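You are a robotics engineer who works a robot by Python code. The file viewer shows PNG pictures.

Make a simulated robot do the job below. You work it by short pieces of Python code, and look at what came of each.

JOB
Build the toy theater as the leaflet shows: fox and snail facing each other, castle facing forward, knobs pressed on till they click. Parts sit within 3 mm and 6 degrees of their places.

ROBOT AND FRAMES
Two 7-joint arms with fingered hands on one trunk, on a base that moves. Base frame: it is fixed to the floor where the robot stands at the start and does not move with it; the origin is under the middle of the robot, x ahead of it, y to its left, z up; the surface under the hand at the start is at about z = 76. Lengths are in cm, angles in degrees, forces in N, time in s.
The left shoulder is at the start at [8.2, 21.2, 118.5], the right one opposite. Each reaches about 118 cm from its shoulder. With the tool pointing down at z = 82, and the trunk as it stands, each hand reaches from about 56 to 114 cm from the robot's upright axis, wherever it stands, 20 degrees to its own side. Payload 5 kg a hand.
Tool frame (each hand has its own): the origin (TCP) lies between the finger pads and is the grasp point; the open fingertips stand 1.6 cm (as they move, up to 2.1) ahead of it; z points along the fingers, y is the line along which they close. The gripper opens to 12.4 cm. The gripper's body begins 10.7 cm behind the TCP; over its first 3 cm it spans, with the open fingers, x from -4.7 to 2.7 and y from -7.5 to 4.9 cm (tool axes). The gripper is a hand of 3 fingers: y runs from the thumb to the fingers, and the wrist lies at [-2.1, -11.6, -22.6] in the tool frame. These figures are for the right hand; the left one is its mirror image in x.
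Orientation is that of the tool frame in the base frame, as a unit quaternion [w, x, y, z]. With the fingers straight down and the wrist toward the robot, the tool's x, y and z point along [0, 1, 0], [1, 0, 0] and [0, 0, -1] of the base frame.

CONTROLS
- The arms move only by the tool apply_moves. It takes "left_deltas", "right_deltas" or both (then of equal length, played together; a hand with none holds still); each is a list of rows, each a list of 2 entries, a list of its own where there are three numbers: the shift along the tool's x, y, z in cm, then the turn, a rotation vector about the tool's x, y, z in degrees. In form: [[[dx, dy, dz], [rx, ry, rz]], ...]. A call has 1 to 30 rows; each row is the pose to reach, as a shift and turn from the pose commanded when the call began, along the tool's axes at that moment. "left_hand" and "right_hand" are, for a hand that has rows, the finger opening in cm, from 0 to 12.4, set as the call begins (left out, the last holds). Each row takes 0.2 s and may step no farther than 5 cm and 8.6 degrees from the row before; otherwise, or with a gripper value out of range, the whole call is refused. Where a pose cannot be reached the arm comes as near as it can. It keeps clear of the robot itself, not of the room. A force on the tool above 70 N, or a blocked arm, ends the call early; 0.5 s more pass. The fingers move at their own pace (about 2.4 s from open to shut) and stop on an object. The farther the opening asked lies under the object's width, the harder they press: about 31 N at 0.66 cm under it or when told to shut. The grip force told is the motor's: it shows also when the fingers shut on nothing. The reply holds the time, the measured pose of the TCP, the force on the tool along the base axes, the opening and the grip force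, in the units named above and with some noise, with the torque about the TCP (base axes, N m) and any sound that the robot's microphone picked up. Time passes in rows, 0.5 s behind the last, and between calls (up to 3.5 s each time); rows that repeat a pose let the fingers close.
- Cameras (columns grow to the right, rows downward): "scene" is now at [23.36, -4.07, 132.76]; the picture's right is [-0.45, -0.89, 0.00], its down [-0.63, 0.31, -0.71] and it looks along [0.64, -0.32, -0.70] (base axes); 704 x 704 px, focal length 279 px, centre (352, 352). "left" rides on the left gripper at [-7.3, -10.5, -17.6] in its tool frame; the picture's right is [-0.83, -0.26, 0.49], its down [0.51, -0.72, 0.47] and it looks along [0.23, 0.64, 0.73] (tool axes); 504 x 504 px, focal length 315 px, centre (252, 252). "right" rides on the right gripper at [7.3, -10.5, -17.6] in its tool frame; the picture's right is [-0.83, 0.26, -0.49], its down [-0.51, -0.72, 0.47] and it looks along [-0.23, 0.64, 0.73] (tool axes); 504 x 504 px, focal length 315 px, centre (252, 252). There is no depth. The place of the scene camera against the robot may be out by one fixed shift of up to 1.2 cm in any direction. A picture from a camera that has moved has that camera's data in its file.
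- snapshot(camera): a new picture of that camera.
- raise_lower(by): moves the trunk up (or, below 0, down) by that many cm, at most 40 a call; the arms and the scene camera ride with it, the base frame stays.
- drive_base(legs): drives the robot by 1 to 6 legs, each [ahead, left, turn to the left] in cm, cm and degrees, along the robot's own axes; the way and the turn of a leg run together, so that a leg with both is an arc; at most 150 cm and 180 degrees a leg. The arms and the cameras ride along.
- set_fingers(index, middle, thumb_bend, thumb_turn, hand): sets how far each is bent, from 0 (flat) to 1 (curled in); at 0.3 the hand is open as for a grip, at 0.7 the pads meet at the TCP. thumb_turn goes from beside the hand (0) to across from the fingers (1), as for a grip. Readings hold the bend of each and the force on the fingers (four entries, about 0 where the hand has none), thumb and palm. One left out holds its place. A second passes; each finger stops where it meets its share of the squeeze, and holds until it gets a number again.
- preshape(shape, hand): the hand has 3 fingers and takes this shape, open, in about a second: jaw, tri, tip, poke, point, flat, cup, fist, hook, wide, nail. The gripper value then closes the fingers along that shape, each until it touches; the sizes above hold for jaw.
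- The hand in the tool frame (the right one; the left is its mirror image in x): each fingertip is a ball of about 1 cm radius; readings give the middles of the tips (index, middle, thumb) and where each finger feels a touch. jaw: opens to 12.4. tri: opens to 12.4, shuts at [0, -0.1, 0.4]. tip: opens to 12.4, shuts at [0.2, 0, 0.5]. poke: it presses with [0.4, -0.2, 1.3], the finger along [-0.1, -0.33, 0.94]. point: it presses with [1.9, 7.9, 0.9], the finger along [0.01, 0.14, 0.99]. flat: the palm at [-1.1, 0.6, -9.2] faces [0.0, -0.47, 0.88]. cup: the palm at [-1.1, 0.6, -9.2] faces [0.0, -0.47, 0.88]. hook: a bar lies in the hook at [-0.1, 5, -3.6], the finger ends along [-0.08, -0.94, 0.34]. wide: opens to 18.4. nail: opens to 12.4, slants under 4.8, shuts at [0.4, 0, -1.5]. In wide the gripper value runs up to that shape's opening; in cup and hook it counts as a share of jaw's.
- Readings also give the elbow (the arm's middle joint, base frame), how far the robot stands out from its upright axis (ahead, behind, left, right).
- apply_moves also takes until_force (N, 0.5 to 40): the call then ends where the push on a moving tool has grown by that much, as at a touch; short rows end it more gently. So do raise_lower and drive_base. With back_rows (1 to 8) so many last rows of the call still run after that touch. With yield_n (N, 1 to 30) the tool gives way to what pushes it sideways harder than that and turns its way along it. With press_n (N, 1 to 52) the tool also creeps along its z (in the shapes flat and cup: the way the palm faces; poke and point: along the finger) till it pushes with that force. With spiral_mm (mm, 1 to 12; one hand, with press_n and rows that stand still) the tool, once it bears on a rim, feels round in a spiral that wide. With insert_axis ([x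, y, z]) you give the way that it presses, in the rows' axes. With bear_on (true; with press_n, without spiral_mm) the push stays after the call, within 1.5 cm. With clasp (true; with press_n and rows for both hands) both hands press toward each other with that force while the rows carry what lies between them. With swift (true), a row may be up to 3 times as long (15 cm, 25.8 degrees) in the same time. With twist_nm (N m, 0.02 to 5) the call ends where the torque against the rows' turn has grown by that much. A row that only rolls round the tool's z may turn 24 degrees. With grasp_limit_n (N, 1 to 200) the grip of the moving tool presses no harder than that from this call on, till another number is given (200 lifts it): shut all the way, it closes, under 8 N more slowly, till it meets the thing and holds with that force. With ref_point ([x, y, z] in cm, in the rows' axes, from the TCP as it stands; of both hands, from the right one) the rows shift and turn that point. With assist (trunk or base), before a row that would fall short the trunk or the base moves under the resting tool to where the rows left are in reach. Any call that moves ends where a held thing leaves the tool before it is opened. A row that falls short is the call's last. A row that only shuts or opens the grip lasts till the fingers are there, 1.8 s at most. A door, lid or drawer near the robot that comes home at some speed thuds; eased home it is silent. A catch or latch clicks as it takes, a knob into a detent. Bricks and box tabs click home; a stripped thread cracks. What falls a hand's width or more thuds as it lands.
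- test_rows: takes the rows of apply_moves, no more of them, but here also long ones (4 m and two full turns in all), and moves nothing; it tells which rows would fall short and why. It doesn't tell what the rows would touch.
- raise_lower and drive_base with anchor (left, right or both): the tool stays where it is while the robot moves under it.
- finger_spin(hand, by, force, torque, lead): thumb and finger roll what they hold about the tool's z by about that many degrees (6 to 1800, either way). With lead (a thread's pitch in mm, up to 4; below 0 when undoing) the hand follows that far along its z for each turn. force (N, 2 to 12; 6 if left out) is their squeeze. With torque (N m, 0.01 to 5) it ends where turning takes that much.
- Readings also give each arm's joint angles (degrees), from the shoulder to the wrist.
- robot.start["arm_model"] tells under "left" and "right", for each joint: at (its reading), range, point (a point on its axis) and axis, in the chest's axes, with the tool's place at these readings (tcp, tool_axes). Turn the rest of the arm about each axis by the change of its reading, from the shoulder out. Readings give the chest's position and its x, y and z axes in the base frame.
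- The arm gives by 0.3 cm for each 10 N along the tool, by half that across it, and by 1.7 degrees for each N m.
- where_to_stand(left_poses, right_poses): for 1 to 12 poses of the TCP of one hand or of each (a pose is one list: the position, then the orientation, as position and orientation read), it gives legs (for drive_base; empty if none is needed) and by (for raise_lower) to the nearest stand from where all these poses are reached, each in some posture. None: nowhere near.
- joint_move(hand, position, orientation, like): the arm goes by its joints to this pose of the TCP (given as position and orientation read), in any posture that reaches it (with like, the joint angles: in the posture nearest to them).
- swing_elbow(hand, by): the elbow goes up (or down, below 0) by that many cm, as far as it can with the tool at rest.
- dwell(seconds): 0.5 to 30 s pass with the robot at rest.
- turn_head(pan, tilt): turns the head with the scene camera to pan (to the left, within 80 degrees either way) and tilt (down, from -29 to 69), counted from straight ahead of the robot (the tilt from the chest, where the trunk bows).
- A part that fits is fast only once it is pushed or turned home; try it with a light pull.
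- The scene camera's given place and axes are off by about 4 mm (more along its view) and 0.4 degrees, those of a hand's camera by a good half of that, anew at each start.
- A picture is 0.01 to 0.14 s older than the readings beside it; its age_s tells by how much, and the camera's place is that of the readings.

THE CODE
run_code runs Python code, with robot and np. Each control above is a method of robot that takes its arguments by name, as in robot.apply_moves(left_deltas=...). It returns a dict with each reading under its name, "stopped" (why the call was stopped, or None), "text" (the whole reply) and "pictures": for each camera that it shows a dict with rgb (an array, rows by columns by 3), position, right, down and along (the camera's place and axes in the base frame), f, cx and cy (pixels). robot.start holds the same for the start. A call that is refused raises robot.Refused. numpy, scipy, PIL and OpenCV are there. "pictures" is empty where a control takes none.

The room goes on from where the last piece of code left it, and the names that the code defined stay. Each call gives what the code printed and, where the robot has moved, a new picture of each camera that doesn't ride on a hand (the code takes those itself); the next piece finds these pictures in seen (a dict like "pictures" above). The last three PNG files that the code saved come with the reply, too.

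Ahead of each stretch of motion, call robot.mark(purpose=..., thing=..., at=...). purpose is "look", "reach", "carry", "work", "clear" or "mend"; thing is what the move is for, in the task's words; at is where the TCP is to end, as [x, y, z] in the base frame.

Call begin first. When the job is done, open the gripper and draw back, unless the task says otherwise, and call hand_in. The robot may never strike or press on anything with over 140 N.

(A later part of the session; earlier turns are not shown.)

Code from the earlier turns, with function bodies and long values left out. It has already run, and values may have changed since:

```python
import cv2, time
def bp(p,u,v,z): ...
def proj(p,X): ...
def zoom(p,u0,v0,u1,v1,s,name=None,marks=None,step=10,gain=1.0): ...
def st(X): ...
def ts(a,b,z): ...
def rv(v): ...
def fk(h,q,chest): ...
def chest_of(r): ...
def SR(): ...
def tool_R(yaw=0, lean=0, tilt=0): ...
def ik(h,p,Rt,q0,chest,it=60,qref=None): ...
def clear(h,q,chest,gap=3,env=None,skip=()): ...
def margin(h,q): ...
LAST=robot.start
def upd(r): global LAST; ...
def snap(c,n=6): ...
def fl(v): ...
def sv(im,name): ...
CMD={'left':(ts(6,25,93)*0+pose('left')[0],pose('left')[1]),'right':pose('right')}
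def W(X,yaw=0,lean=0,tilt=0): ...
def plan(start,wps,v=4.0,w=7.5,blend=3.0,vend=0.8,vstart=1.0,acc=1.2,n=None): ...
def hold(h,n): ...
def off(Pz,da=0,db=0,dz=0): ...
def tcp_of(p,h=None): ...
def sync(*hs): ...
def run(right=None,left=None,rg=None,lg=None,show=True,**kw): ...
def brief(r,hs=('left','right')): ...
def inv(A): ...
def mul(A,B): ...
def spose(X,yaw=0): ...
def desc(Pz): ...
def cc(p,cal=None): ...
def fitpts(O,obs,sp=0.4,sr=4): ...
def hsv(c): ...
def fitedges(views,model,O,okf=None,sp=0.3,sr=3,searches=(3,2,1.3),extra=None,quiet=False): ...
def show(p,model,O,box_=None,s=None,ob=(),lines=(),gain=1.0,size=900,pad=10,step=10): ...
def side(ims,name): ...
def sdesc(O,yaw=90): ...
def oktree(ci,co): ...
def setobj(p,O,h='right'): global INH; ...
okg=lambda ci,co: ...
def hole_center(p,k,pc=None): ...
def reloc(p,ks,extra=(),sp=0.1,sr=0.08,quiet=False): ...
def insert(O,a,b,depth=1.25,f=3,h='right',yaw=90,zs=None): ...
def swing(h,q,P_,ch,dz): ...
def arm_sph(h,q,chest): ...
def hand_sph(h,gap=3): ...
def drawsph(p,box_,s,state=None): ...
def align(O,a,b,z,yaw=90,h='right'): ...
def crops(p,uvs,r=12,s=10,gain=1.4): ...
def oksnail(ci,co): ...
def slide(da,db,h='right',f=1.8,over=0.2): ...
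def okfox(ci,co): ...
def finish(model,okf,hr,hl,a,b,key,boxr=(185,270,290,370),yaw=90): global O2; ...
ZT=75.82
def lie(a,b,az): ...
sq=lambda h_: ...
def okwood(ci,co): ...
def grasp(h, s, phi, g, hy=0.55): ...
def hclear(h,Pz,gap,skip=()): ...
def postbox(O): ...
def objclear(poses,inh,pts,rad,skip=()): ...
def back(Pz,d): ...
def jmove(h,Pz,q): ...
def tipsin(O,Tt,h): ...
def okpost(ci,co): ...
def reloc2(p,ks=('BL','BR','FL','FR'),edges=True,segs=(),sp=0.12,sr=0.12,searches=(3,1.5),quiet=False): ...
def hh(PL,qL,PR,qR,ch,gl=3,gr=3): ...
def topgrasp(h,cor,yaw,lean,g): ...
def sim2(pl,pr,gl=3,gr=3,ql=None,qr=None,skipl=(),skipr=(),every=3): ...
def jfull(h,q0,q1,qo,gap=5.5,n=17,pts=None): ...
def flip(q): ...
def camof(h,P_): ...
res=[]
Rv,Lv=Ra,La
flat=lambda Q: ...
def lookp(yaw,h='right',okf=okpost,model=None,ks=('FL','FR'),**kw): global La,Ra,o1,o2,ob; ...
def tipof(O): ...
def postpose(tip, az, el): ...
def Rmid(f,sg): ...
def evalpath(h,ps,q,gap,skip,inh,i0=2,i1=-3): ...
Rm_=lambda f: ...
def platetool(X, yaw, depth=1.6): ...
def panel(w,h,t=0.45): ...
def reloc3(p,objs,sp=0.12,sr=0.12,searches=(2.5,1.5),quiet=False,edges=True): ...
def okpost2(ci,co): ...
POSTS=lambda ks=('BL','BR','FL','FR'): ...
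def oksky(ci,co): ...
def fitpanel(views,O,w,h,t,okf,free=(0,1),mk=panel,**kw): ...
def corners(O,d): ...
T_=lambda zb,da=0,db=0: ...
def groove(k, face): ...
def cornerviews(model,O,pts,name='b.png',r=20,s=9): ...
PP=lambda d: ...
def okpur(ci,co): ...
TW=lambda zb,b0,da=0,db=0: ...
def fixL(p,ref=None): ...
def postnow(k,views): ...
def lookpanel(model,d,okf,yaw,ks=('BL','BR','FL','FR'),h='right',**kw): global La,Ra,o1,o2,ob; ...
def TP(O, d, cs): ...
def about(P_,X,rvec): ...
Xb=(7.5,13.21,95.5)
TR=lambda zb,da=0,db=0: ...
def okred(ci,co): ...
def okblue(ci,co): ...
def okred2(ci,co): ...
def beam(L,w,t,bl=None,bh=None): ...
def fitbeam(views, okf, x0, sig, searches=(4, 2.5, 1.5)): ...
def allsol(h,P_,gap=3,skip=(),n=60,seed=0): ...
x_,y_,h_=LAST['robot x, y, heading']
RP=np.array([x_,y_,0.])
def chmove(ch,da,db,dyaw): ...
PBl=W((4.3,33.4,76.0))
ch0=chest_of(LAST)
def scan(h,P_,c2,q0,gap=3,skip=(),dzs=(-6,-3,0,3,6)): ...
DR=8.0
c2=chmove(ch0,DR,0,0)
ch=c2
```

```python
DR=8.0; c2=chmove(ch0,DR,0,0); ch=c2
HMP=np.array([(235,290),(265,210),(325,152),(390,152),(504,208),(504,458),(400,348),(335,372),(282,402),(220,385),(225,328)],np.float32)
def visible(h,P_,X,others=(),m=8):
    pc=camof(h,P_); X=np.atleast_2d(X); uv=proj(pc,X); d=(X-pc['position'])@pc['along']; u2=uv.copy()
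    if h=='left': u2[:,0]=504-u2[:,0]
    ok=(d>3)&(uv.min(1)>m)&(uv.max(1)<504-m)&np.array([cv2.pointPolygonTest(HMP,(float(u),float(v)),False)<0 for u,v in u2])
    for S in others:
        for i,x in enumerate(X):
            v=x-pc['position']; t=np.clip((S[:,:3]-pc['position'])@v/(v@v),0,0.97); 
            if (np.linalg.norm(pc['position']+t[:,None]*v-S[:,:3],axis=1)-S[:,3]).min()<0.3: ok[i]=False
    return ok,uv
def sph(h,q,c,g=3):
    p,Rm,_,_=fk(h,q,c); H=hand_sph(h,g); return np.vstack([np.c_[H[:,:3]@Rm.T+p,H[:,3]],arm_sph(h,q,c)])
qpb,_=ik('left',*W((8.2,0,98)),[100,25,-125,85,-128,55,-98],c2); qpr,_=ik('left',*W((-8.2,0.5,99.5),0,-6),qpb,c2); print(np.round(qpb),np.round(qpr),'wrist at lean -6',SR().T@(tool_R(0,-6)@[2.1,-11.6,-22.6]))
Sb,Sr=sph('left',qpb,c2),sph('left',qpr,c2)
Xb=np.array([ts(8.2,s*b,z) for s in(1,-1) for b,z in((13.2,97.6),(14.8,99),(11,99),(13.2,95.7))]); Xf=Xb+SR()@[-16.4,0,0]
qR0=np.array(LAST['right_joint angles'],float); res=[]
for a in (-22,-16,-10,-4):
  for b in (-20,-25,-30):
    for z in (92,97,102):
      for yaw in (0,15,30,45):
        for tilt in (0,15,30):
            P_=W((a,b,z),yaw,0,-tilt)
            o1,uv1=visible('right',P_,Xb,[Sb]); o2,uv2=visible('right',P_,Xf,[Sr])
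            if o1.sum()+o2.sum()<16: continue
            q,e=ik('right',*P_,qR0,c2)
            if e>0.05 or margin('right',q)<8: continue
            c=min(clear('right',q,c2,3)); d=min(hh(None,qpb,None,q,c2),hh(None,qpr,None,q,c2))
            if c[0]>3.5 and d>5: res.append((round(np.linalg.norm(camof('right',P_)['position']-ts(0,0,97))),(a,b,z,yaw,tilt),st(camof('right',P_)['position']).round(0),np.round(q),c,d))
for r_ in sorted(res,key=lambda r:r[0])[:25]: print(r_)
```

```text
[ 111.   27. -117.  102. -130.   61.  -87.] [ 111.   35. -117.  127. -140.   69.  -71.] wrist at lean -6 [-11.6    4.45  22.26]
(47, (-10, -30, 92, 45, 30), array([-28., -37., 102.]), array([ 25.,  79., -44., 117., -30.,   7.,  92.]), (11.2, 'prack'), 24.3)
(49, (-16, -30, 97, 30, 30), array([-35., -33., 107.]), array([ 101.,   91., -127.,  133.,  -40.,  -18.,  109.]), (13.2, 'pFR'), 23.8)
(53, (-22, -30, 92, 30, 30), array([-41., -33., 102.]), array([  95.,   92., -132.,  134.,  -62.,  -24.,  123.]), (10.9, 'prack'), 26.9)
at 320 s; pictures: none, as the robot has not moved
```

```python
res=[]
Xb=np.array([ts(8.2,s*b,z) for s in(1,-1) for b,z in((13.2,97.4),(14.5,98.4))]); Xf=Xb+SR()@[-16.4,0,0]
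for a in (-20,-15,-10,-5,0):
  for b in (-12,-18,-24,-30):
    for z in (92,97,102):
      for yaw in (0,15,30,45,60):
        for tilt in (0,15,30):
            P_=W((a,b,z),yaw,0,-tilt)
            if hclear('right',P_,3)[0]<3.5: continue
            o1,uv1=visible('right',P_,Xb,[Sb]); o2,uv2=visible('right',P_,Xf,[Sr])
            if o1.sum()+o2.sum()<7: continue
            q,e=ik('right',*P_,qR0,c2)
            if e>0.05 or margin('right',q)<5: continue
            c=min(clear('right',q,c2,3)); d=min(hh(None,qpb,None,q,c2),hh(None,qpr,None,q,c2))
            if c[0]>3.5 and d>4: res.append((round(np.linalg.norm(camof('right',P_)['position']-ts(0,0,97))),(a,b,z,yaw,tilt),np.r_[o1,o2].astype(int),st(camof('right',P_)['position']).round(0),np.round(q),c,d))
for r_ in sorted(res,key=lambda r:r[0])[:40]: print(*r_)
```

```text
39 (-10, -24, 97, 30, 15) [1 1 1 1 1 0 1 1] [-26. -25. 111.] [ 109.   75. -125.  131.   18.  -29.   68.] (6.1, 'pFR') 15.5
40 (-10, -24, 92, 30, 30) [1 1 1 1 1 0 1 1] [-29. -27. 102.] [  89.   76. -118.  126.  -39.  -28.  111.] (6.1, 'pFR') 19.5
43 (-15, -24, 97, 30, 15) [1 1 1 0 1 1 1 1] [-31. -25. 111.] [ 108.   80. -127.  137.   14.  -31.   68.] (6.5, 'pFR') 17.5
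44 (-15, -24, 92, 30, 30) [1 1 1 0 1 1 1 1] [-34. -27. 102.] [  90.   79. -123.  132.  -44.  -31.  112.] (6.9, 'pFR') 20.3
47 (-15, -30, 92, 30, 30) [1 1 1 1 1 0 1 1] [-34. -33. 102.] [  91.   86. -123.  128.  -55.  -22.  123.] (11.0, 'prack') 25.9
47 (-10, -30, 92, 45, 30) [1 1 1 1 1 1 1 1] [-28. -37. 102.] [ 25.  79. -44. 117. -30.   7.  92.] (11.2, 'prack') 24.3
48 (-15, -30, 97, 30, 30) [1 1 1 1 1 1 1 1] [-34. -33. 107.] [ 100.   90. -125.  132.  -39.  -18.  109.] (12.9, 'pFR') 23.4
48 (-15, -30, 102, 30, 15) [1 1 1 1 1 1 1 1] [-31. -31. 116.] [ 115.   91. -124.  136.   41.  -28.   40.] (13.8, 'pFR') 20.2
48 (-10, -30, 97, 45, 30) [1 1 1 0 1 1 1 1] [-28. -37. 107.] [ 62.  85. -80. 120.  -2.   6.  69.] (12.0, 'pFR') 21.7
49 (-10, -30, 102, 45, 30) [1 1 1 1 1 1 1 1] [-28. -37. 112.] [ 123.   87. -137.  124.  -12.    5.   84.] (13.4, 'pFR') 19.6
50 (-20, -30, 97, 30, 15) [1 1 1 1 1 0 1 1] [-36. -31. 111.] [ 107.   93. -126.  139.   23.  -25.   51.] (14.0, 'pFR') 23.0
51 (-20, -30, 92, 30, 30) [1 1 1 1 1 1 1 1] [-39. -33. 102.] [  94.   90. -129.  133.  -60.  -24.  123.] (11.0, 'prack') 26.7
52 (-20, -30, 97, 30, 30) [1 1 1 1 1 1 1 1] [-39. -33. 107.] [ 103.   96. -131.  137.  -43.  -18.  107.] (14.8, 'pFR') 23.9
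at 320 s; pictures: none, as the robot has not moved
```

```python
ch=ch0; sync()
print(desc(CMD['right']),LAST['right_fingertips'],LAST['right_finger_gap'])
OBS=W((-10,-24,97),28,0,-15); OBS0=off(OBS,-DR)
pr=hold('right',2)+plan(CMD['right'],[off(CMD['right'],0,0,8.5),W((-14,-14,103),16,0,-8),OBS0],v=4,blend=[4,5],vstart=0.7,vend=1.2)
PL0=W((4.3-DR,33.2,85),-180)
pl=plan(CMD['left'],[W((1,32,97),-125,0,-3),PL0],v=4,w=8,blend=6,vend=1.2)
print(len(pr),len(pl))
ql,qr=sim2(pl,pr,gl=4.4,gr=2.4,skipr=('pros',),every=2)
print(clear('left',ql,c2,12),clear('right',qr,c2,3))
print(visible('right',OBS,np.vstack([Xb,Xf]))[1].round())
```

```text
(array([-7.99,  0.03, 93.97]), array([129.4 , 121.42,   5.51])) [[0.88, 0.73, 0.57], [-1.61, 1.0, 0.42], [0.08, -1.09, 0.41]] 0.01
14 16
0 L [  6.  29. 100.] [ 112.   46. -125.   70.  -23.   50.   95.] (9.9, 'pBL') R [-8.  0. 94.] [  98.   31. -109.  114.   34.  -76.  102.] (5.4, 'leaflet') hh 23.5
2 L [ 5. 30. 99.] [ 110.   44. -123.   65.  -24.   61.   85.] (10.3, 'pBL') R [-8.  0. 95.] [  99.   31. -108.  114.   35.  -76.  102.] (5.2, 'leaflet') hh 23.3
4 L [ 3. 31. 98.] [ 108.   41. -122.   60.  -27.   73.   73.] (11.0, 'pBL') R [ -8.  -0. 100.] [ 103.   32. -106.  117.   39.  -78.   99.] (6.6, 'leaflet') hh 24.2
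6 L [ 2. 32. 97.] [ 107.   38. -123.   57.  -31.   82.   62.] (12.5, 'wL') R [-11.  -6. 103.] [ 106.   43. -108.  125.   37.  -71.   91.] (5.6, 'pFR') hh 30.7
8 L [ 0. 32. 95.] [ 106.   36. -124.   55.  -36.   88.   50.] (11.7, 'leaflet') R [-14. -13. 103.] [ 107.   56. -111.  131.   33.  -59.   81.] (4.1, 'pFR') hh 37.9
10 L [-1. 33. 91.] [ 104.   33. -125.   55.  -42.   91.   38.] (9.2, 'lrib') R [-16. -19. 100.] [ 105.   67. -115.  133.   25.  -46.   73.] (5.1, 'pFR') hh 44.4
12 L [-3. 33. 88.] [ 103.   31. -127.   56.  -48.   92.   27.] (7.2, 'lrib') R [-18. -23.  98.] [ 103.   74. -117.  132.   20.  -35.   68.] (7.2, 'pFR') hh 49.2
14 L [-3. 33. 86.] [ 102.   30. -129.   59.  -53.   91.   20.] (6.3, 'lrib') R [-18. -24.  97.] [ 102.   76. -118.  131.   18.  -32.   67.] (8.2, 'pFR') hh 50.1
15 L [-4. 33. 85.] [ 102.   30. -129.   59.  -55.   90.   19.] (6.1, 'lrib') R [-18. -24.  97.] [ 102.   76. -118.  131.   18.  -32.   67.] (8.2, 'pFR') hh 50.0
rows 16 min hh 23.3 L (6.1, 'lrib') R (4.1, 'pFR') err 0.0
[(7.7, 'table'), (5.9, 'wall')] [(6.2, 'pFR'), (26.1, 'pFR')]
[[136.  49.]
 [132.  36.]
 [270. 182.]
 [282. 183.]
 [ -7.   3.]
 [-14. -17.]
 [174. 200.]
 [190. 202.]]
at 320 s; pictures: none, as the robot has not moved
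```

```python
res=[]
Xb2=np.array([ts(8.2+da,s*b,z) for s in(1,-1) for da,b,z in((0,13.2,97.4),(0,14.5,98.4),(1.2,12,98.4),(0,13.2,95.7))])
for a in (-10,-6,-2,2):
  for b in (-14,-18,-22,-26):
    for z in (96,99,102):
      for yaw in (0,10,20,30):
        for tilt in (0,10,20):
            P_=W((a,b,z),yaw,0,-tilt)
            if min(hclear('right',P_,3)[0],hclear('right',off(P_,-DR),3)[0])<3.5: continue
            o1,uv1=visible('right',P_,Xb2,[Sb],m=35)
            if o1.sum()<8: continue
            q,e=ik('right',*P_,qR0,c2)
            if e>0.05 or margin('right',q)<8: continue
            d=hh(None,qpb,None,q,c2)
            if d>5: res.append((round(np.linalg.norm(camof('right',P_)['position']-ts(8.2,13.2,97))),(a,b,z,yaw,tilt),uv1[[0,4]].round().ravel(),st(camof('right',P_)['position']).round(0),np.round(q),hclear('right',P_,3),d))
for r_ in sorted(res,key=lambda r:r[0])[:15]: print(*r_)
```

```text
44 (-2, -18, 102, 20, 20) [ 49. 107. 229. 265.] [-19. -17. 115.] [ 107.   64. -117.  128.   14.  -44.   84.] (5.1, 'pFR') 7.3
46 (2, -22, 99, 30, 20) [ 58.  72. 211. 233.] [-15. -24. 112.] [ 108.   65. -120.  117.   17.  -23.   74.] (5.7, 'pBR') 12.9
46 (2, -22, 102, 30, 10) [ 62.  62. 206. 239.] [-13. -22. 118.] [ 118.   62. -124.  117.   48.  -29.   51.] (6.9, 'pBR') 11.5
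47 (2, -22, 102, 30, 20) [ 51.  96. 196. 255.] [-15. -24. 115.] [ 112.   66. -121.  119.   24.  -24.   69.] (7.2, 'pBR') 11.7
48 (-2, -22, 96, 30, 20) [ 98.  57. 250. 205.] [-19. -24. 109.] [ 104.   67. -120.  121.    7.  -25.   80.] (5.6, 'wR') 13.9
48 (-2, -22, 99, 30, 20) [ 90.  81. 234. 227.] [-19. -24. 112.] [ 108.   68. -121.  123.   14.  -26.   75.] (6.7, 'wR') 12.2
48 (-2, -22, 102, 30, 10) [ 96.  68. 232. 229.] [-17. -22. 118.] [ 117.   65. -123.  122.   44.  -31.   53.] (8.3, 'wR') 10.4
49 (-6, -22, 99, 20, 20) [ 63.  67. 231. 211.] [-23. -21. 112.] [ 105.   70. -120.  131.    6.  -41.   85.] (6.0, 'pFR') 12.4
49 (-6, -22, 102, 20, 10) [ 69.  54. 231. 209.] [-21. -20. 118.] [ 112.   68. -119.  130.   33.  -44.   69.] (7.1, 'pFR') 10.5
49 (-2, -22, 102, 30, 20) [ 83. 104. 220. 248.] [-19. -24. 115.] [ 112.   69. -121.  124.   21.  -26.   70.] (8.6, 'wR') 10.9
50 (-10, -22, 96, 20, 20) [ 98.  50. 258. 185.] [-27. -21. 109.] [ 101.   72. -122.  134.   -2.  -43.   90.] (4.6, 'pFR') 15.1
50 (-6, -22, 102, 20, 20) [ 56.  90. 217. 230.] [-23. -21. 115.] [ 108.   71. -119.  133.   12.  -41.   81.] (7.3, 'pFR') 11.1
51 (-10, -22, 102, 20, 10) [ 97.  57. 247. 199.] [-25. -20. 118.] [ 112.   72. -119.  136.   30.  -47.   70.] (6.5, 'pFR') 11.4
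51 (-2, -26, 99, 30, 20) [ 72.  63. 209. 202.] [-19. -28. 112.] [ 110.   72. -123.  121.   17.  -21.   70.] (10.3, 'wR') 15.7
52 (-6, -22, 102, 30, 20) [110. 110. 239. 241.] [-23. -24. 115.] [ 111.   73. -122.  130.   18.  -29.   71.] (7.0, 'pFR') 10.9
at 320 s; pictures: none, as the robot has not moved
```

```python
OBS=W((-4,-22,100),24,0,-18); OBS0=off(OBS,-DR)
pr=hold('right',2)+plan(CMD['right'],[off(CMD['right'],0,0,8.5),W((-11,-13,103.5),14,0,-10),OBS0],v=4,blend=[4,5],vstart=0.7,vend=1.2)
ql,qr=sim2(pl,pr,gl=4.4,gr=2.6,skipr=('pros',),every=0)
robot.mark(purpose='clear',thing='proscenium',at=fl(OBS0[0]))
r=run(right=pr,left=pl,rg=2.6,until_force=None) if False else run(right=pr,left=pl,rg=2.6)
Ra=snap('right');La=snap('left'); side([La['rgb'],Ra['rgb']],'z.png')
```

```text
rows 16 min hh 23.3 L (6.1, 'lrib') R (3.8, 'pFR') err 0.0
right at [-11.99 -22.1  100.11] err [ 0.01 -0.1   0.11] rot [-0.21  0.35 -0.05]
left at [-3.59 33.25 84.94] err [ 0.11  0.05 -0.06] rot [-0.02 -0.06  0.04]
t 323.7 stopped: None
  right F [ 0.15 -0.16 -0.3 ] T [-0.01 -0.01  0.  ] gap 2.64 grip 0.1 [0.1, 0.1, 0.0, 0.1, 0.1, 0.0] tips [[0.89, 2.22, 0.46], [-1.68, 2.28, 0.44], [0.01, -2.38, 0.43]] touch None
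     q [102.8, 70.2, -113.5, 127.7, 18.9, -36.0, 72.4] [(5.7, 'pFR'), (27.9, 'pFR')]
  left F [-0.51  0.68  0.1 ] T [ 0.01 -0.03 -0.02] gap 4.48 grip 0.0 [0.0, 0.0, 0.0, 0.1, 0.1, 0.0] tips [[-0.74, 3.1, 0.56], [1.58, 3.19, 0.5], [0.03, -3.34, 0.31]] touch None
     q [100.2, 31.0, -125.2, 58.6, -57.7, 92.0, 19.3] [(6.0, 'lrib'), (11.1, 'leaflet')]
at 324 s; pictures: scene, z.png
```

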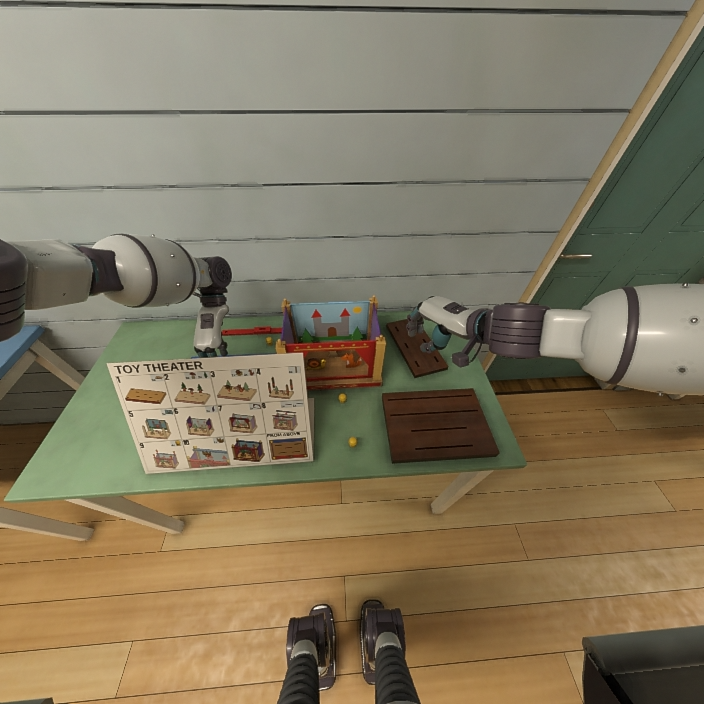

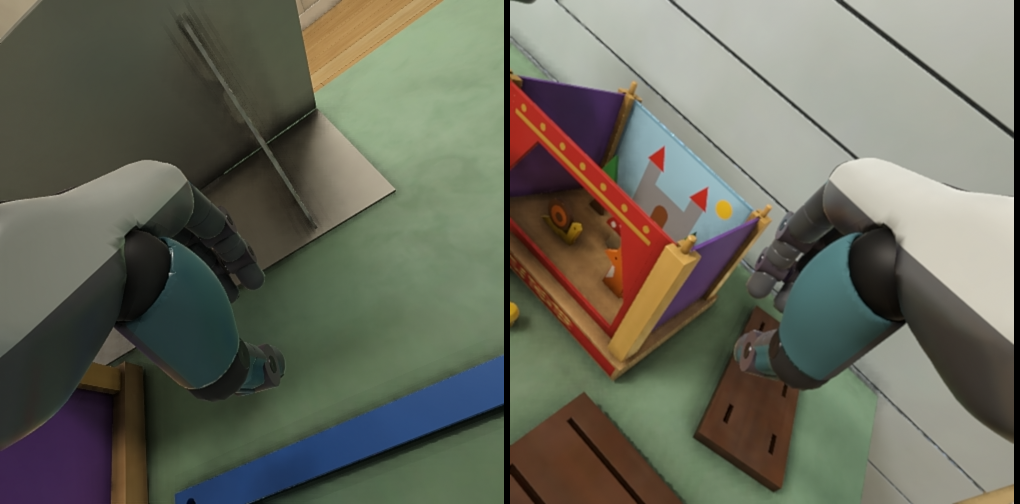

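```python
d=rv([0,0,-LAST['robot x, y, heading'][2]])@SR()@np.array([DR,0,0]); print(d)
robot.mark(purpose='reach',thing='blue beam',at=fl(ts(4.3,33.2,85)))
r=upd(robot.drive_base(legs=[[float(d[0]),float(d[1]),0.0]])); sync(); brief(r); print(r['robot x, y, heading'],desc(CMD['left']),desc(CMD['right']))
if not r['stopped']:
    r=upd(robot.preshape(shape='nail',hand='left')); brief(r,('left',))
ch=chest_of(LAST); sync()
Ra=snap('right');La=snap('left'); side([La['rgb'],Ra['rgb']],'z.png')
```

```text
[ 8. -0.  0.]
t 325.4 stopped: None
  left F [0.34 0.62 0.3 ] T [-0.   -0.03  0.01] gap 4.48 grip 0.1 [0.0, 0.1, 0.1, 0.1, 0.0, 0.0] tips [[-0.74, 3.1, 0.56], [1.58, 3.19, 0.5], [0.03, -3.34, 0.31]] touch None
     q [100.3, 31.1, -125.2, 58.6, -57.7, 92.0, 19.3] [(7.4, 'blue'), (6.0, 'wall')]
  right F [-0.73 -0.   -0.1 ] T [ 0.02 -0.06  0.01] gap 2.64 grip 0.1 [0.0, 0.1, 0.0, 0.0, 0.0, 0.0] tips [[0.89, 2.22, 0.46], [-1.68, 2.28, 0.44], [0.01, -2.38, 0.43]] touch None
     q [102.8, 70.2, -113.5, 127.8, 18.9, -36.1, 72.5] [(7.0, 'pFR'), (23.6, 'pFR')]
[23.48, -12.66, -16.5] (array([ 4.1 , 33.61, 85.06]), array([-127.39,  127.14,   -0.19])) (array([ -4.24, -21.98, 100.25]), array([ 91.93, 141.67,  21.9 ]))
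t 326.3 stopped: None
  left F [0.3 0.4 0.2] T [0.03 0.02 0.  ] gap 11.78 grip 0.1 [0.0, 0.0, 0.0, 0.0, 0.0, 0.0] tips [[0.05, 7.15, 0.31], [1.35, -0.52, -5.31], [-0.05, -7.05, 0.27]] touch None
     q [100.3, 31.0, -125.2, 58.6, -57.7, 92.0, 19.2] [(7.7, 'table'), (5.9, 'wall')]
at 332 s; pictures: scene, z.png
```

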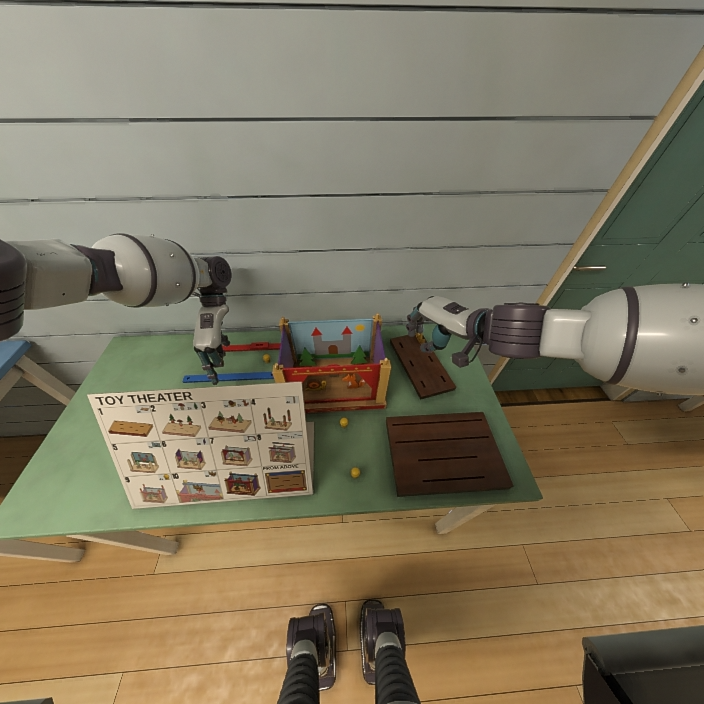

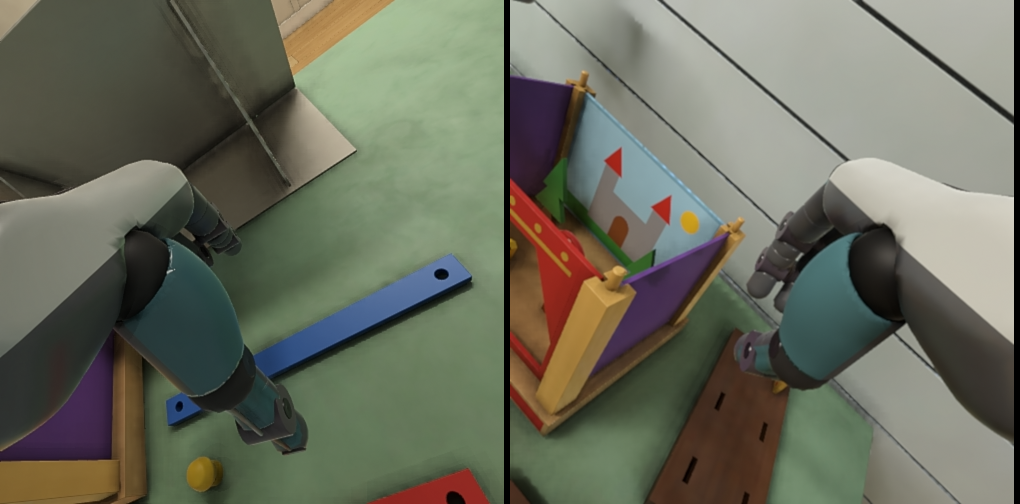

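```python
reloc3(Ra,POSTS(('BL','BR','FR')),sp=0.3,sr=0.2,searches=(4,2.5,1.5))
MB=beam(29.6,2.4,0.6); MR=beam(29.6,2.4,0.6,6.0,1.4)
def holec(p,u,v,r=9):
    # centroid of a dark hole
    im=p['rgb'].astype(float).sum(2); u0,v0=int(u-r),int(v-r); A=im[v0:v0+2*r+1,u0:u0+2*r+1]; bg=np.median(np.r_[A[0],A[-1],A[:,0],A[:,-1]]); lo=np.percentile(A,8)
    w=np.clip((bg-A)/(bg-lo)*2-0.5,0,1); n,lab=cv2.connectedComponents((w>0.05).astype(np.uint8)); k=lab[r,r]; w=w*(lab==k)
    yy,xx=np.mgrid[:2*r+1,:2*r+1]; return np.array([u0+(w*xx).sum()/w.sum()+0.5,v0+(w*yy).sum()/w.sum()+0.5]),w.sum()
h1,a1=holec(La,179,406,7);h2,a2=holec(La,441,274,10); print(h1,h2,a1,a2)
pc=cc(La)
for z in (76.3,76.42,76.5):
    A,B=st(bp(pc,*h1,z)),st(bp(pc,*h2,z)); print(z,A,B,np.linalg.norm(A-B),(A+B)/2)
O,ob=fitedges([La],MB,spose((4.2,33.3,ZT),90),okblue,sp=0.3,sr=0.5,searches=(5,3,1.5),extra=lambda Q:np.r_[(Q[0][2]-ZT)/0.05,Q[1][2,:2]/0.002]); print(desc(O))
side([show(La,MB,O,(150,370,230,440),8,ob),show(La,MB,O,(400,240,490,310),8,ob)],'z.png')
```

```text
reloc3 right n 22 39 [ 0.3   0.36 -0.41] [ 0.12 -0.14  0.03] rms 0.11
[179.37 406.5 ] [441.46 274.31] 58.21475142624287 124.61583577712611
76.3 [ 4.03 19.98 76.3 ] [ 4.1  46.59 76.3 ] 26.60485156629434 [ 4.06 33.28 76.3 ]
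76.42 [ 4.08 20.08 76.42] [ 4.15 46.56 76.42] 26.483450629283514 [ 4.11 33.32 76.42]
76.5 [ 4.11 20.14 76.5 ] [ 4.18 46.54 76.5 ] 26.40251667127629 [ 4.15 33.34 76.5 ]
fit n [43] rms px 0.15 moved [ 0.01  0.04  0.03  0.01 -0.01 -0.17] sd [0.05 0.02 0.05 0.11 0.11 0.06]
(array([ 4.16, 33.31, 75.85]), array([ 0.02,  0.  , 89.83]))
at 332 s; pictures: z.png
```

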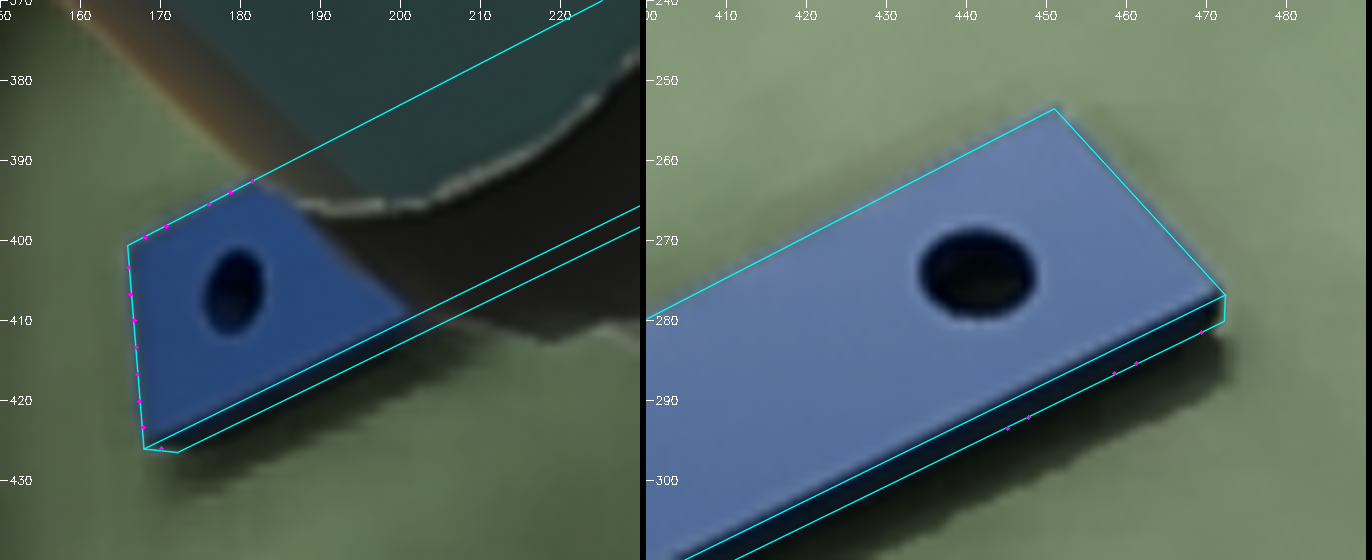

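```python
PG=W((4.15,33.33,ZT+2.2),-180.1)
pl=plan(CMD['left'],[PG],v=1.2,vend=0.5,n=9); print(len(pl))
robot.mark(purpose='reach',thing='blue beam',at=fl(ts(4.15,33.33,ZT+0.5)))
r=run(left=pl,lg=3.4)
La=snap('left'); sv(zoom(La,150,200,400,450,4,step=20,gain=1.4),'z.png')
```

```text
9
left at [ 4.14 33.3  78.09] err [-0.01 -0.03  0.07] rot [ 0.04 -0.04  0.17]
t 334.3 stopped: None
  left F [-0.06  0.19 -0.1 ] T [0. 0. 0.] gap 3.7 grip 4.3 [0.1, 0.1, 0.0, 0.0, 0.1, 0.1] tips [[-0.44, 2.56, -1.57], [1.34, -0.43, -5.86], [-0.28, -2.78, -1.67]] touch None
     q [93.6, 27.6, -124.5, 50.8, -58.5, 89.8, 15.9] [(0.8, 'table'), (6.1, 'wall')]
at 334 s; pictures: scene, z.png
```

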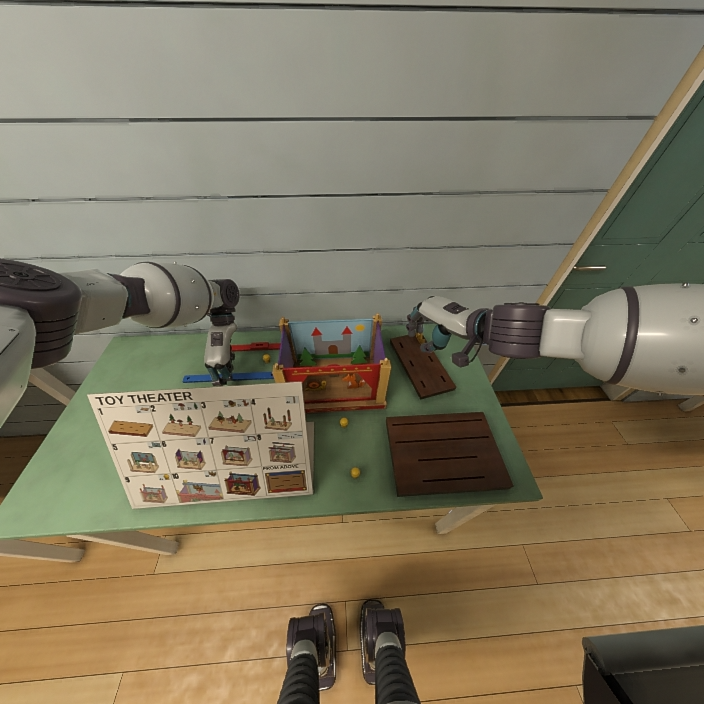

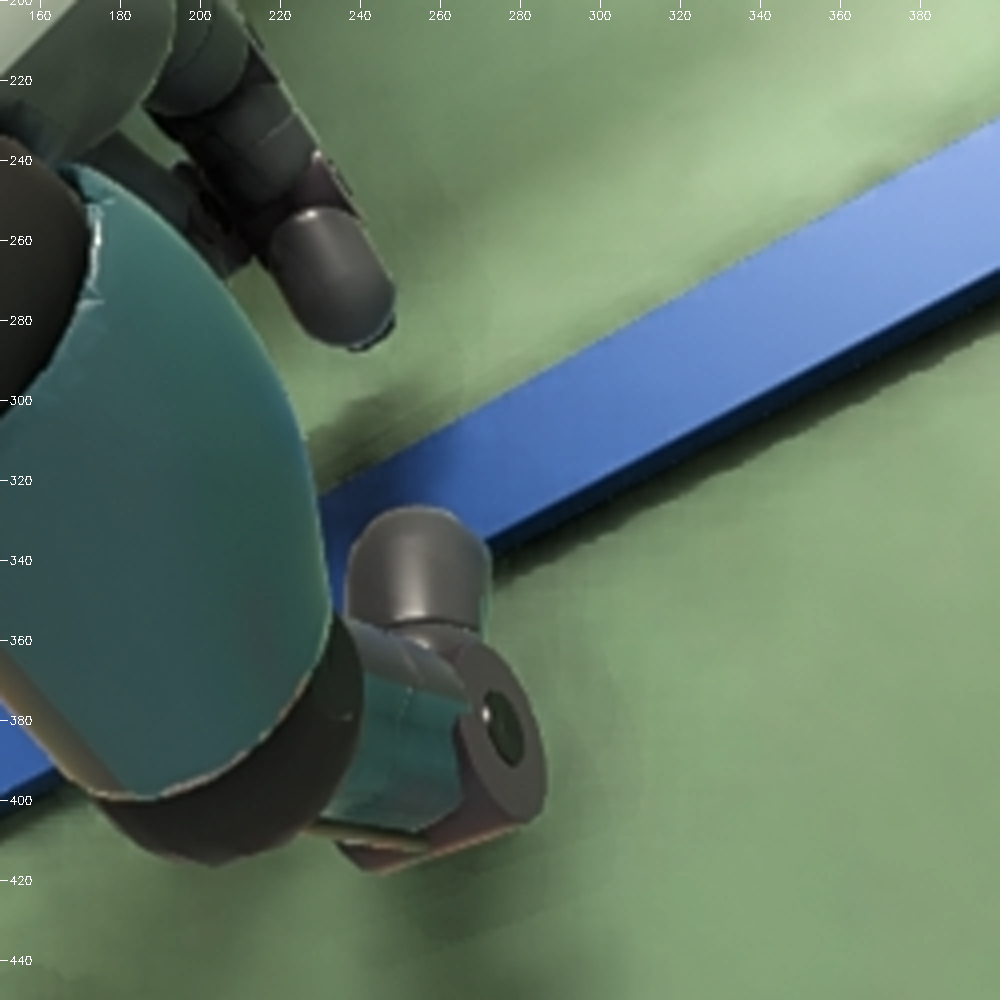

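```python
PG=W((4.04,32.97,ZT+0.0),-180.15)
pl=plan(CMD['left'],[W((4.04,32.97,ZT+1.0),-180.15),PG],v=0.8,vend=0.4,blend=0.5); print(len(pl))
r=run(left=pl)
r=run(left=hold('left',5),press_n=3)
La=snap('left'); sv(zoom(La,150,200,400,450,4,step=20,gain=1.4),'z.png')
```

```text
4
left at [ 4.05 32.89 75.74] err [ 0.01 -0.08 -0.08] rot [-0.03  0.03 -0.19]
t 335.5 stopped: None
  left F [-0.29 -0.08  0.  ] T [ 0.05  0.01 -0.03] gap 3.37 grip 0.0 [0.0, 0.1, 0.0, 0.0, 0.0, 0.1] tips [[-0.4, 2.75, -1.39], [1.34, -0.42, -5.72], [-0.28, -2.78, -1.67]] touch None
     q [91.4, 26.0, -124.2, 47.8, -58.8, 89.4, 14.4] [(-1.4, 'table'), (6.2, 'wall')]
left at [ 4.04 32.81 75.47] err [-0.01 -0.08 -0.27] rot [-0.    0.13 -0.05]
t 337.1 stopped: None
  left F [-0.12 -0.26  1.4 ] T [0.04 0.12 0.02] gap 3.48 grip 0.0 [3.1, 0.0, 0.0, 0.0, 0.1, 0.1] tips [[-0.41, 2.68, -1.53], [1.34, -0.42, -5.72], [-0.28, -2.78, -1.67]] touch [[-0.83, 2.17, -0.51], None, None]
     q [91.0, 25.7, -124.2, 47.0, -58.9, 89.4, 14.2] [(-1.8, 'table'), (6.2, 'wall')]
at 337 s; pictures: scene, z.png
```

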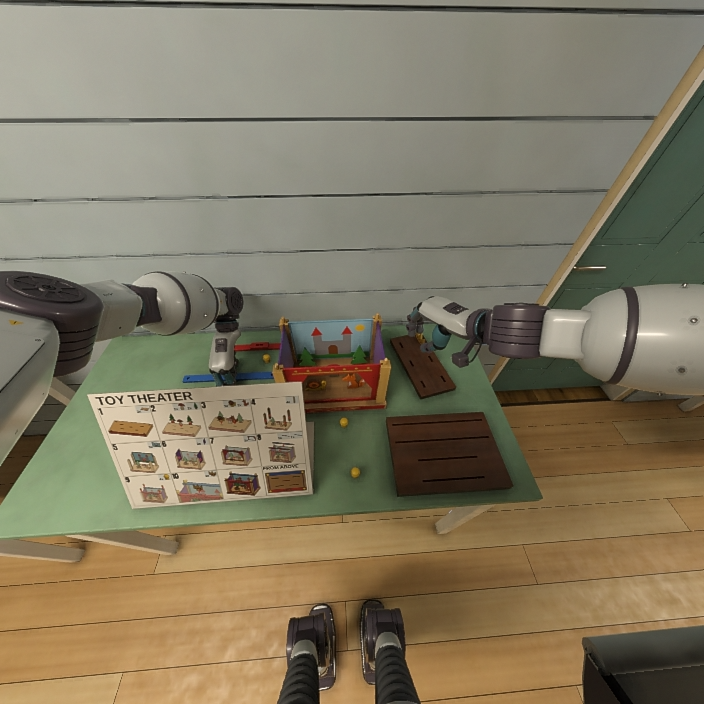

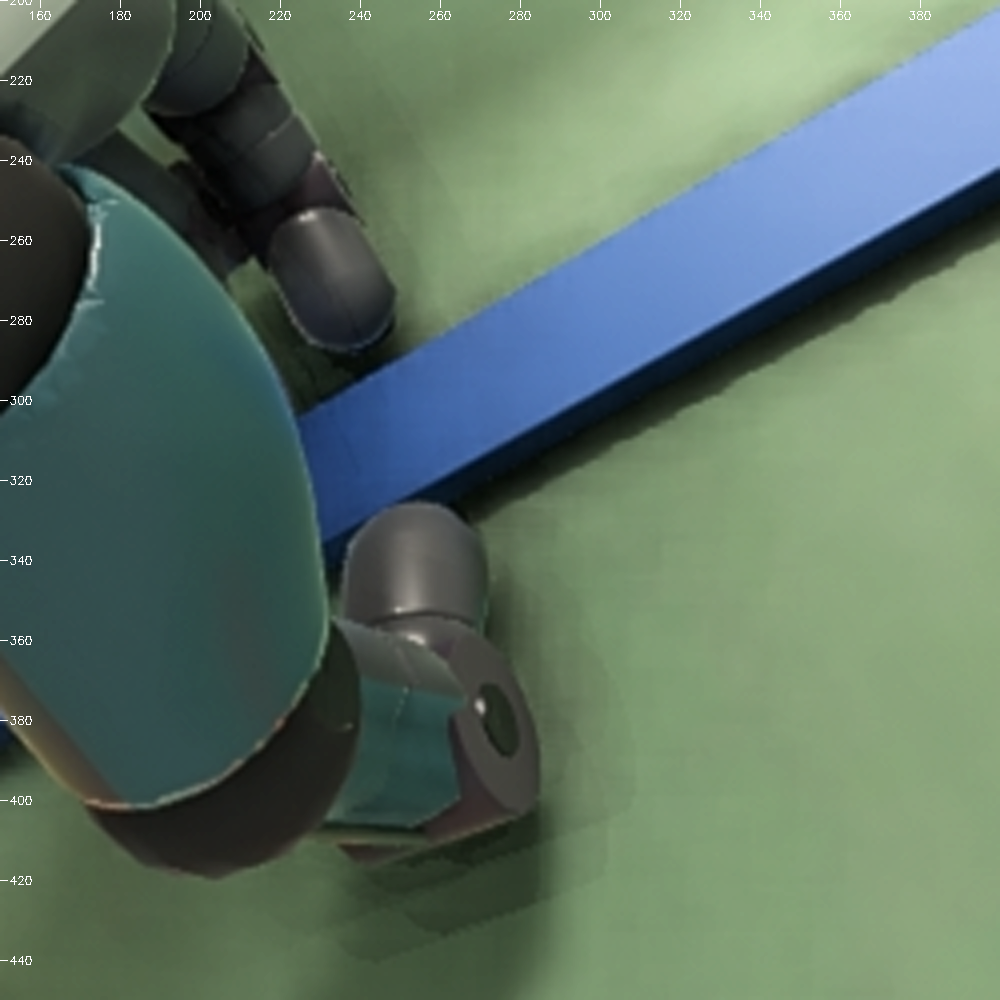

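```python
r=run(left=hold('left',6),lg=0,press_n=3,grasp_limit_n=5)
La=snap('left'); side([La['rgb'],zoom(La,180,230,330,400,4,step=20,gain=1.4)],'z.png')
```

```text
left at [ 4.05 32.78 75.48] err [ 0.   -0.03  0.  ] rot [ 0.01 -0.08  0.01]
t 340.0 stopped: None
  left F [-0.26  0.04  3.46] T [ 0.04 -0.01  0.02] gap 1.87 grip 5.1 [5.9, 0.0, 0.1, 0.1, 3.8, 0.0] tips [[-0.49, 1.84, -1.48], [1.36, -0.45, -6.88], [-0.25, -2.16, -1.72]] touch [[-0.66, 1.01, -1.0], None, [-0.33, -1.41, -1.25]]
     q [91.0, 25.7, -124.1, 47.1, -58.9, 89.3, 14.2] [(-1.8, 'table'), (6.2, 'wall')]
at 340 s; pictures: scene, z.png
```

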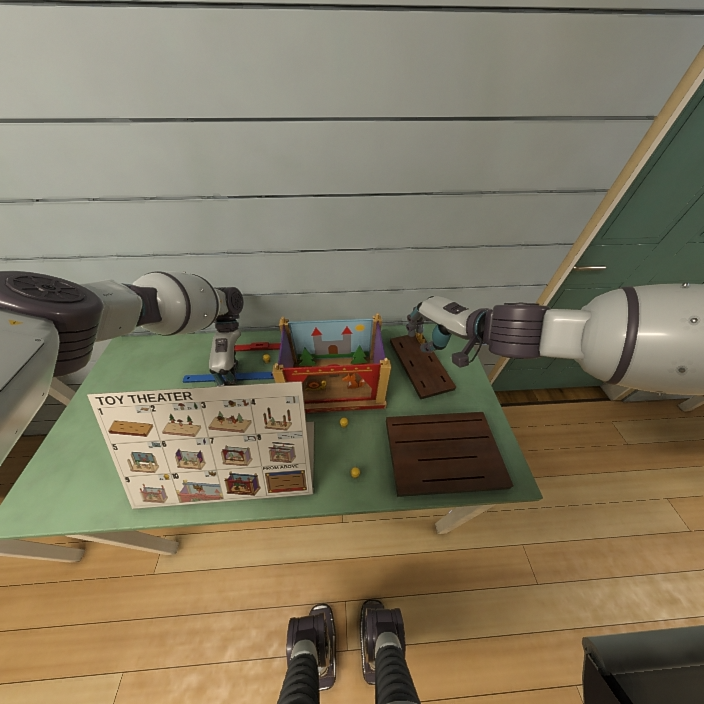

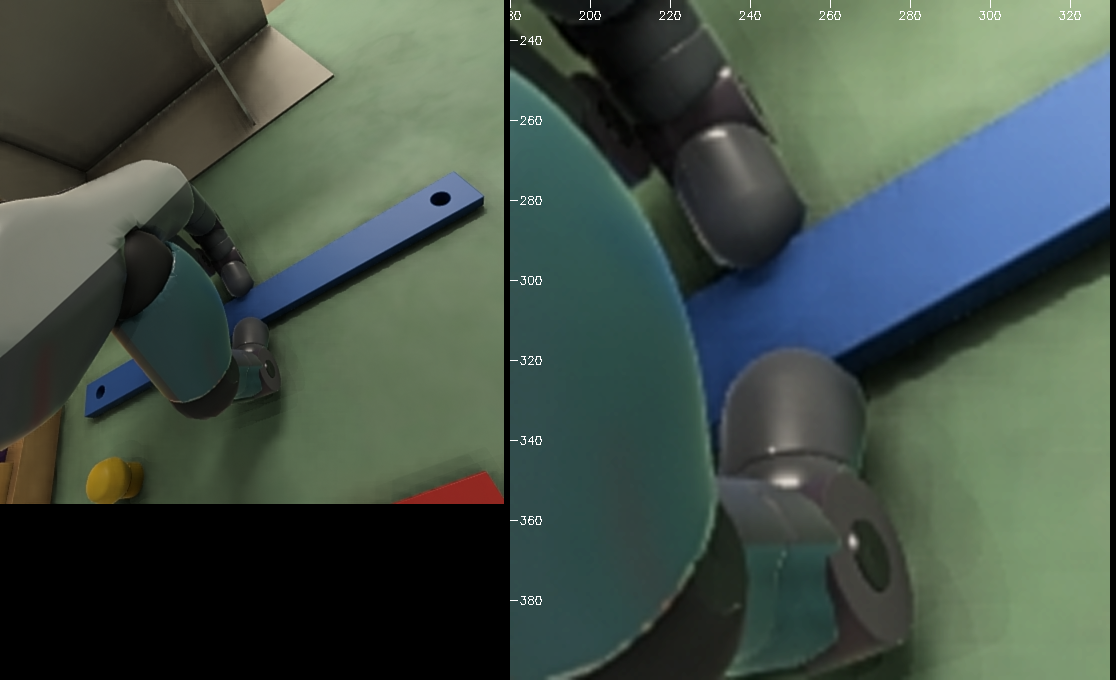

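```python
def fitholes(p,O,guess=None,r=(7,12),quiet=False):
    pc=cc(p); out=[]
    for s in (1,-1):
        X=np.array([s*13.2,0,0.6]); uv=proj(pc,O[0]+O[1]@X); d=(O[0]+O[1]@X-pc['position'])@pc['along']
        c,a=holec(p,*uv,int(315*0.5/d*1.5+3)); c,a=holec(p,*c,int(315*0.5/d*1.5+3)); out.append((p,X,c))
    return out
hb=fitholes(La,O); O0=fitpts(O,hb,sp=0.3,sr=0.5); print(desc(O0)); INB=mul(inv(tcp_of(La)),O0); print(INB[0])
robot.mark(purpose='carry',thing='blue beam',at=fl(ts(8.2,0,95.6)))
r=run(left=[off(CMD['left'],0,0,z) for z in (0.5,1.2,2.0,2.8,3.6)])
La=snap('left'); O1=mul(tcp_of(La),INB)
side([show(La,MB,O1,(60,150,504,440),2),zoom(La,180,230,330,400,4,step=20,gain=1.4)],'z.png')
```

```text
pts res [ 0. -0.  0.  0.]
(array([ 4.15, 33.02, 75.96]), array([-0.09,  0.11, 89.82]))
[-0.24 -0.1  -0.48]
left at [ 3.93 33.   79.09] err [-0.11  0.22  0.01] rot [-0.02 -0.09 -0.01]
t 341.4 stopped: None
  left F [-0.88 -0.57  0.3 ] T [-0.03  0.03  0.  ] gap 1.59 grip 4.9 [3.2, 0.1, 0.0, 0.1, 3.2, 0.0] tips [[-0.58, 1.66, -1.39], [1.36, -0.45, -6.88], [-0.29, -2.13, -1.77]] touch [[0.03, 0.97, -0.72], None, [0.2, -1.5, -0.66]]
     q [94.4, 28.3, -123.9, 52.8, -59.3, 90.1, 16.8] [(1.2, 'blue'), (6.3, 'wall')]
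at 341 s; pictures: scene, z.png
```

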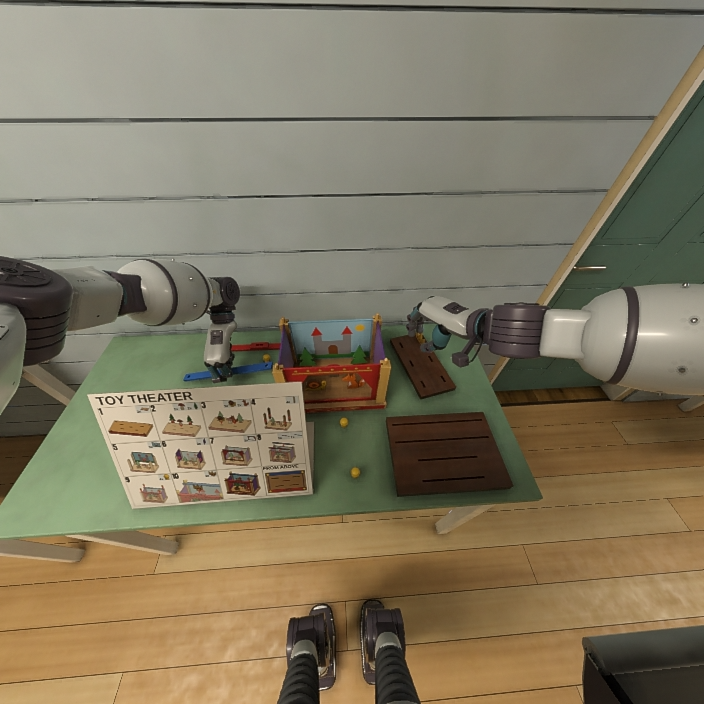

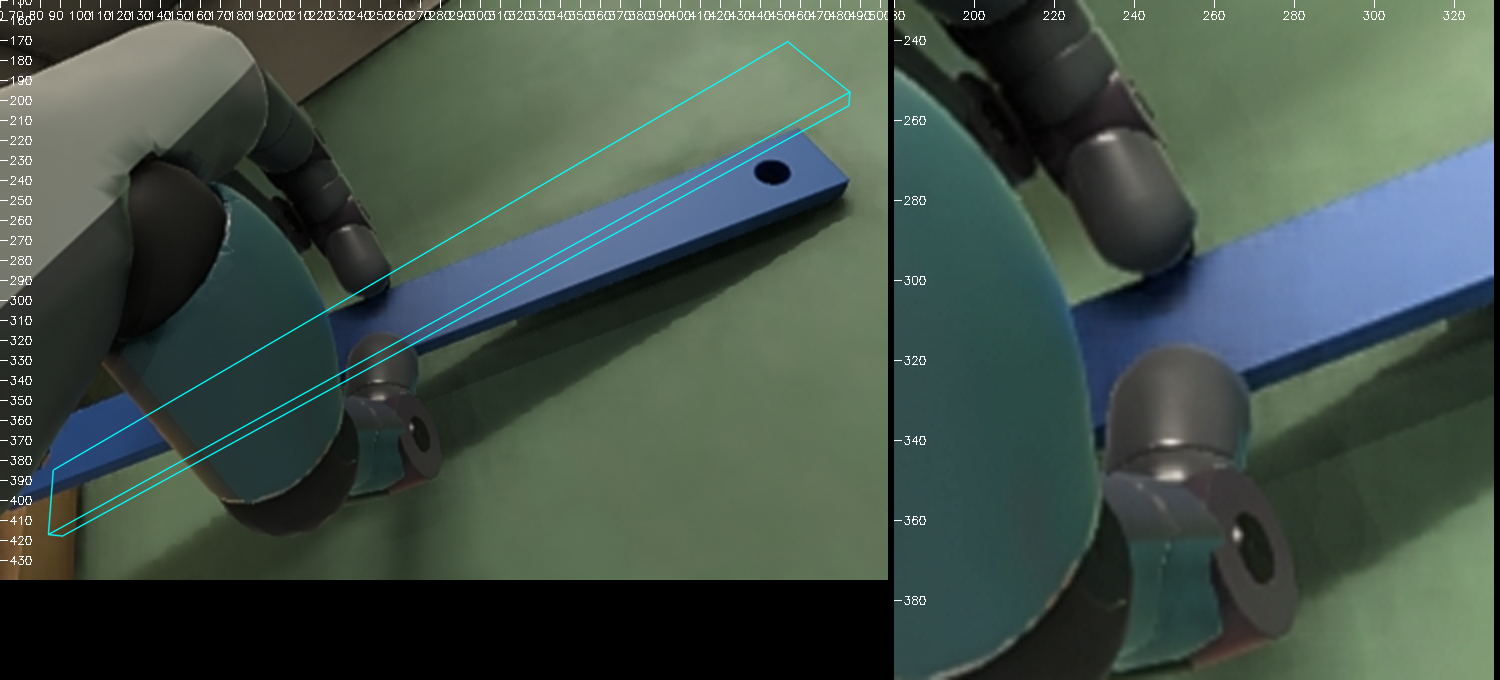

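```python
def okblue(ci,co):
    h,s,v=hsv(ci); ho,so_,vo=hsv(co); return 205<h<238 and s>0.28 and v>0.1 and not (165<ho<240 and so_>0.25) and not (so_<0.15 and vo<0.45)
Sa=snap('scene',8)
Tt=tcp_of(La); Og=(O1[0]+SR()@[0,0,-0.45],O1[1]@rv([0,12,0]))
c,a=holec(La,446,236,11)
Og=fitpts(Og,[(La,[13.2,0,0.6],c)],sp=0.15,sr=6)
O2,ob=fitedges([La],MB,Og,okblue,sp=0.3,sr=4,searches=(6,3,1.5),extra=lambda Q:(proj(cc(La),Q[0]+Q[1]@[13.2,0,0.6])-c)/0.2)
print(desc(O2),'ends',st(O2[0]+O2[1]@[14.8,0,0]),st(O2[0]+O2[1]@[-14.8,0,0]))
Z=mul(inv(O2),Tt); print('touch in beam',[Z[0]+Z[1]@t for t in LAST['left_touch'] if t])
side([show(La,MB,O2,(60,190,504,440),2,ob,step=40),show(Sa,MB,O2,(170,345,300,400),6,step=20)],'z.png')
```

```text
pts res [-0. -0.]
fit n [189] rms px 0.2 moved [-0.24 -0.23  0.2  -0.52 -0.93 -0.29] sd [0.04 0.05 0.08 0.73 0.26 0.13]
(array([ 4.26, 33.04, 79.36]), array([-9.37,  8.18, 87.01])) ends [ 4.97 47.54 76.48] [ 3.55 18.54 82.24]
touch in beam [array([-0.21,  1.29,  0.44]), array([-0.26, -1.19,  0.32])]
at 341 s; pictures: z.png
```

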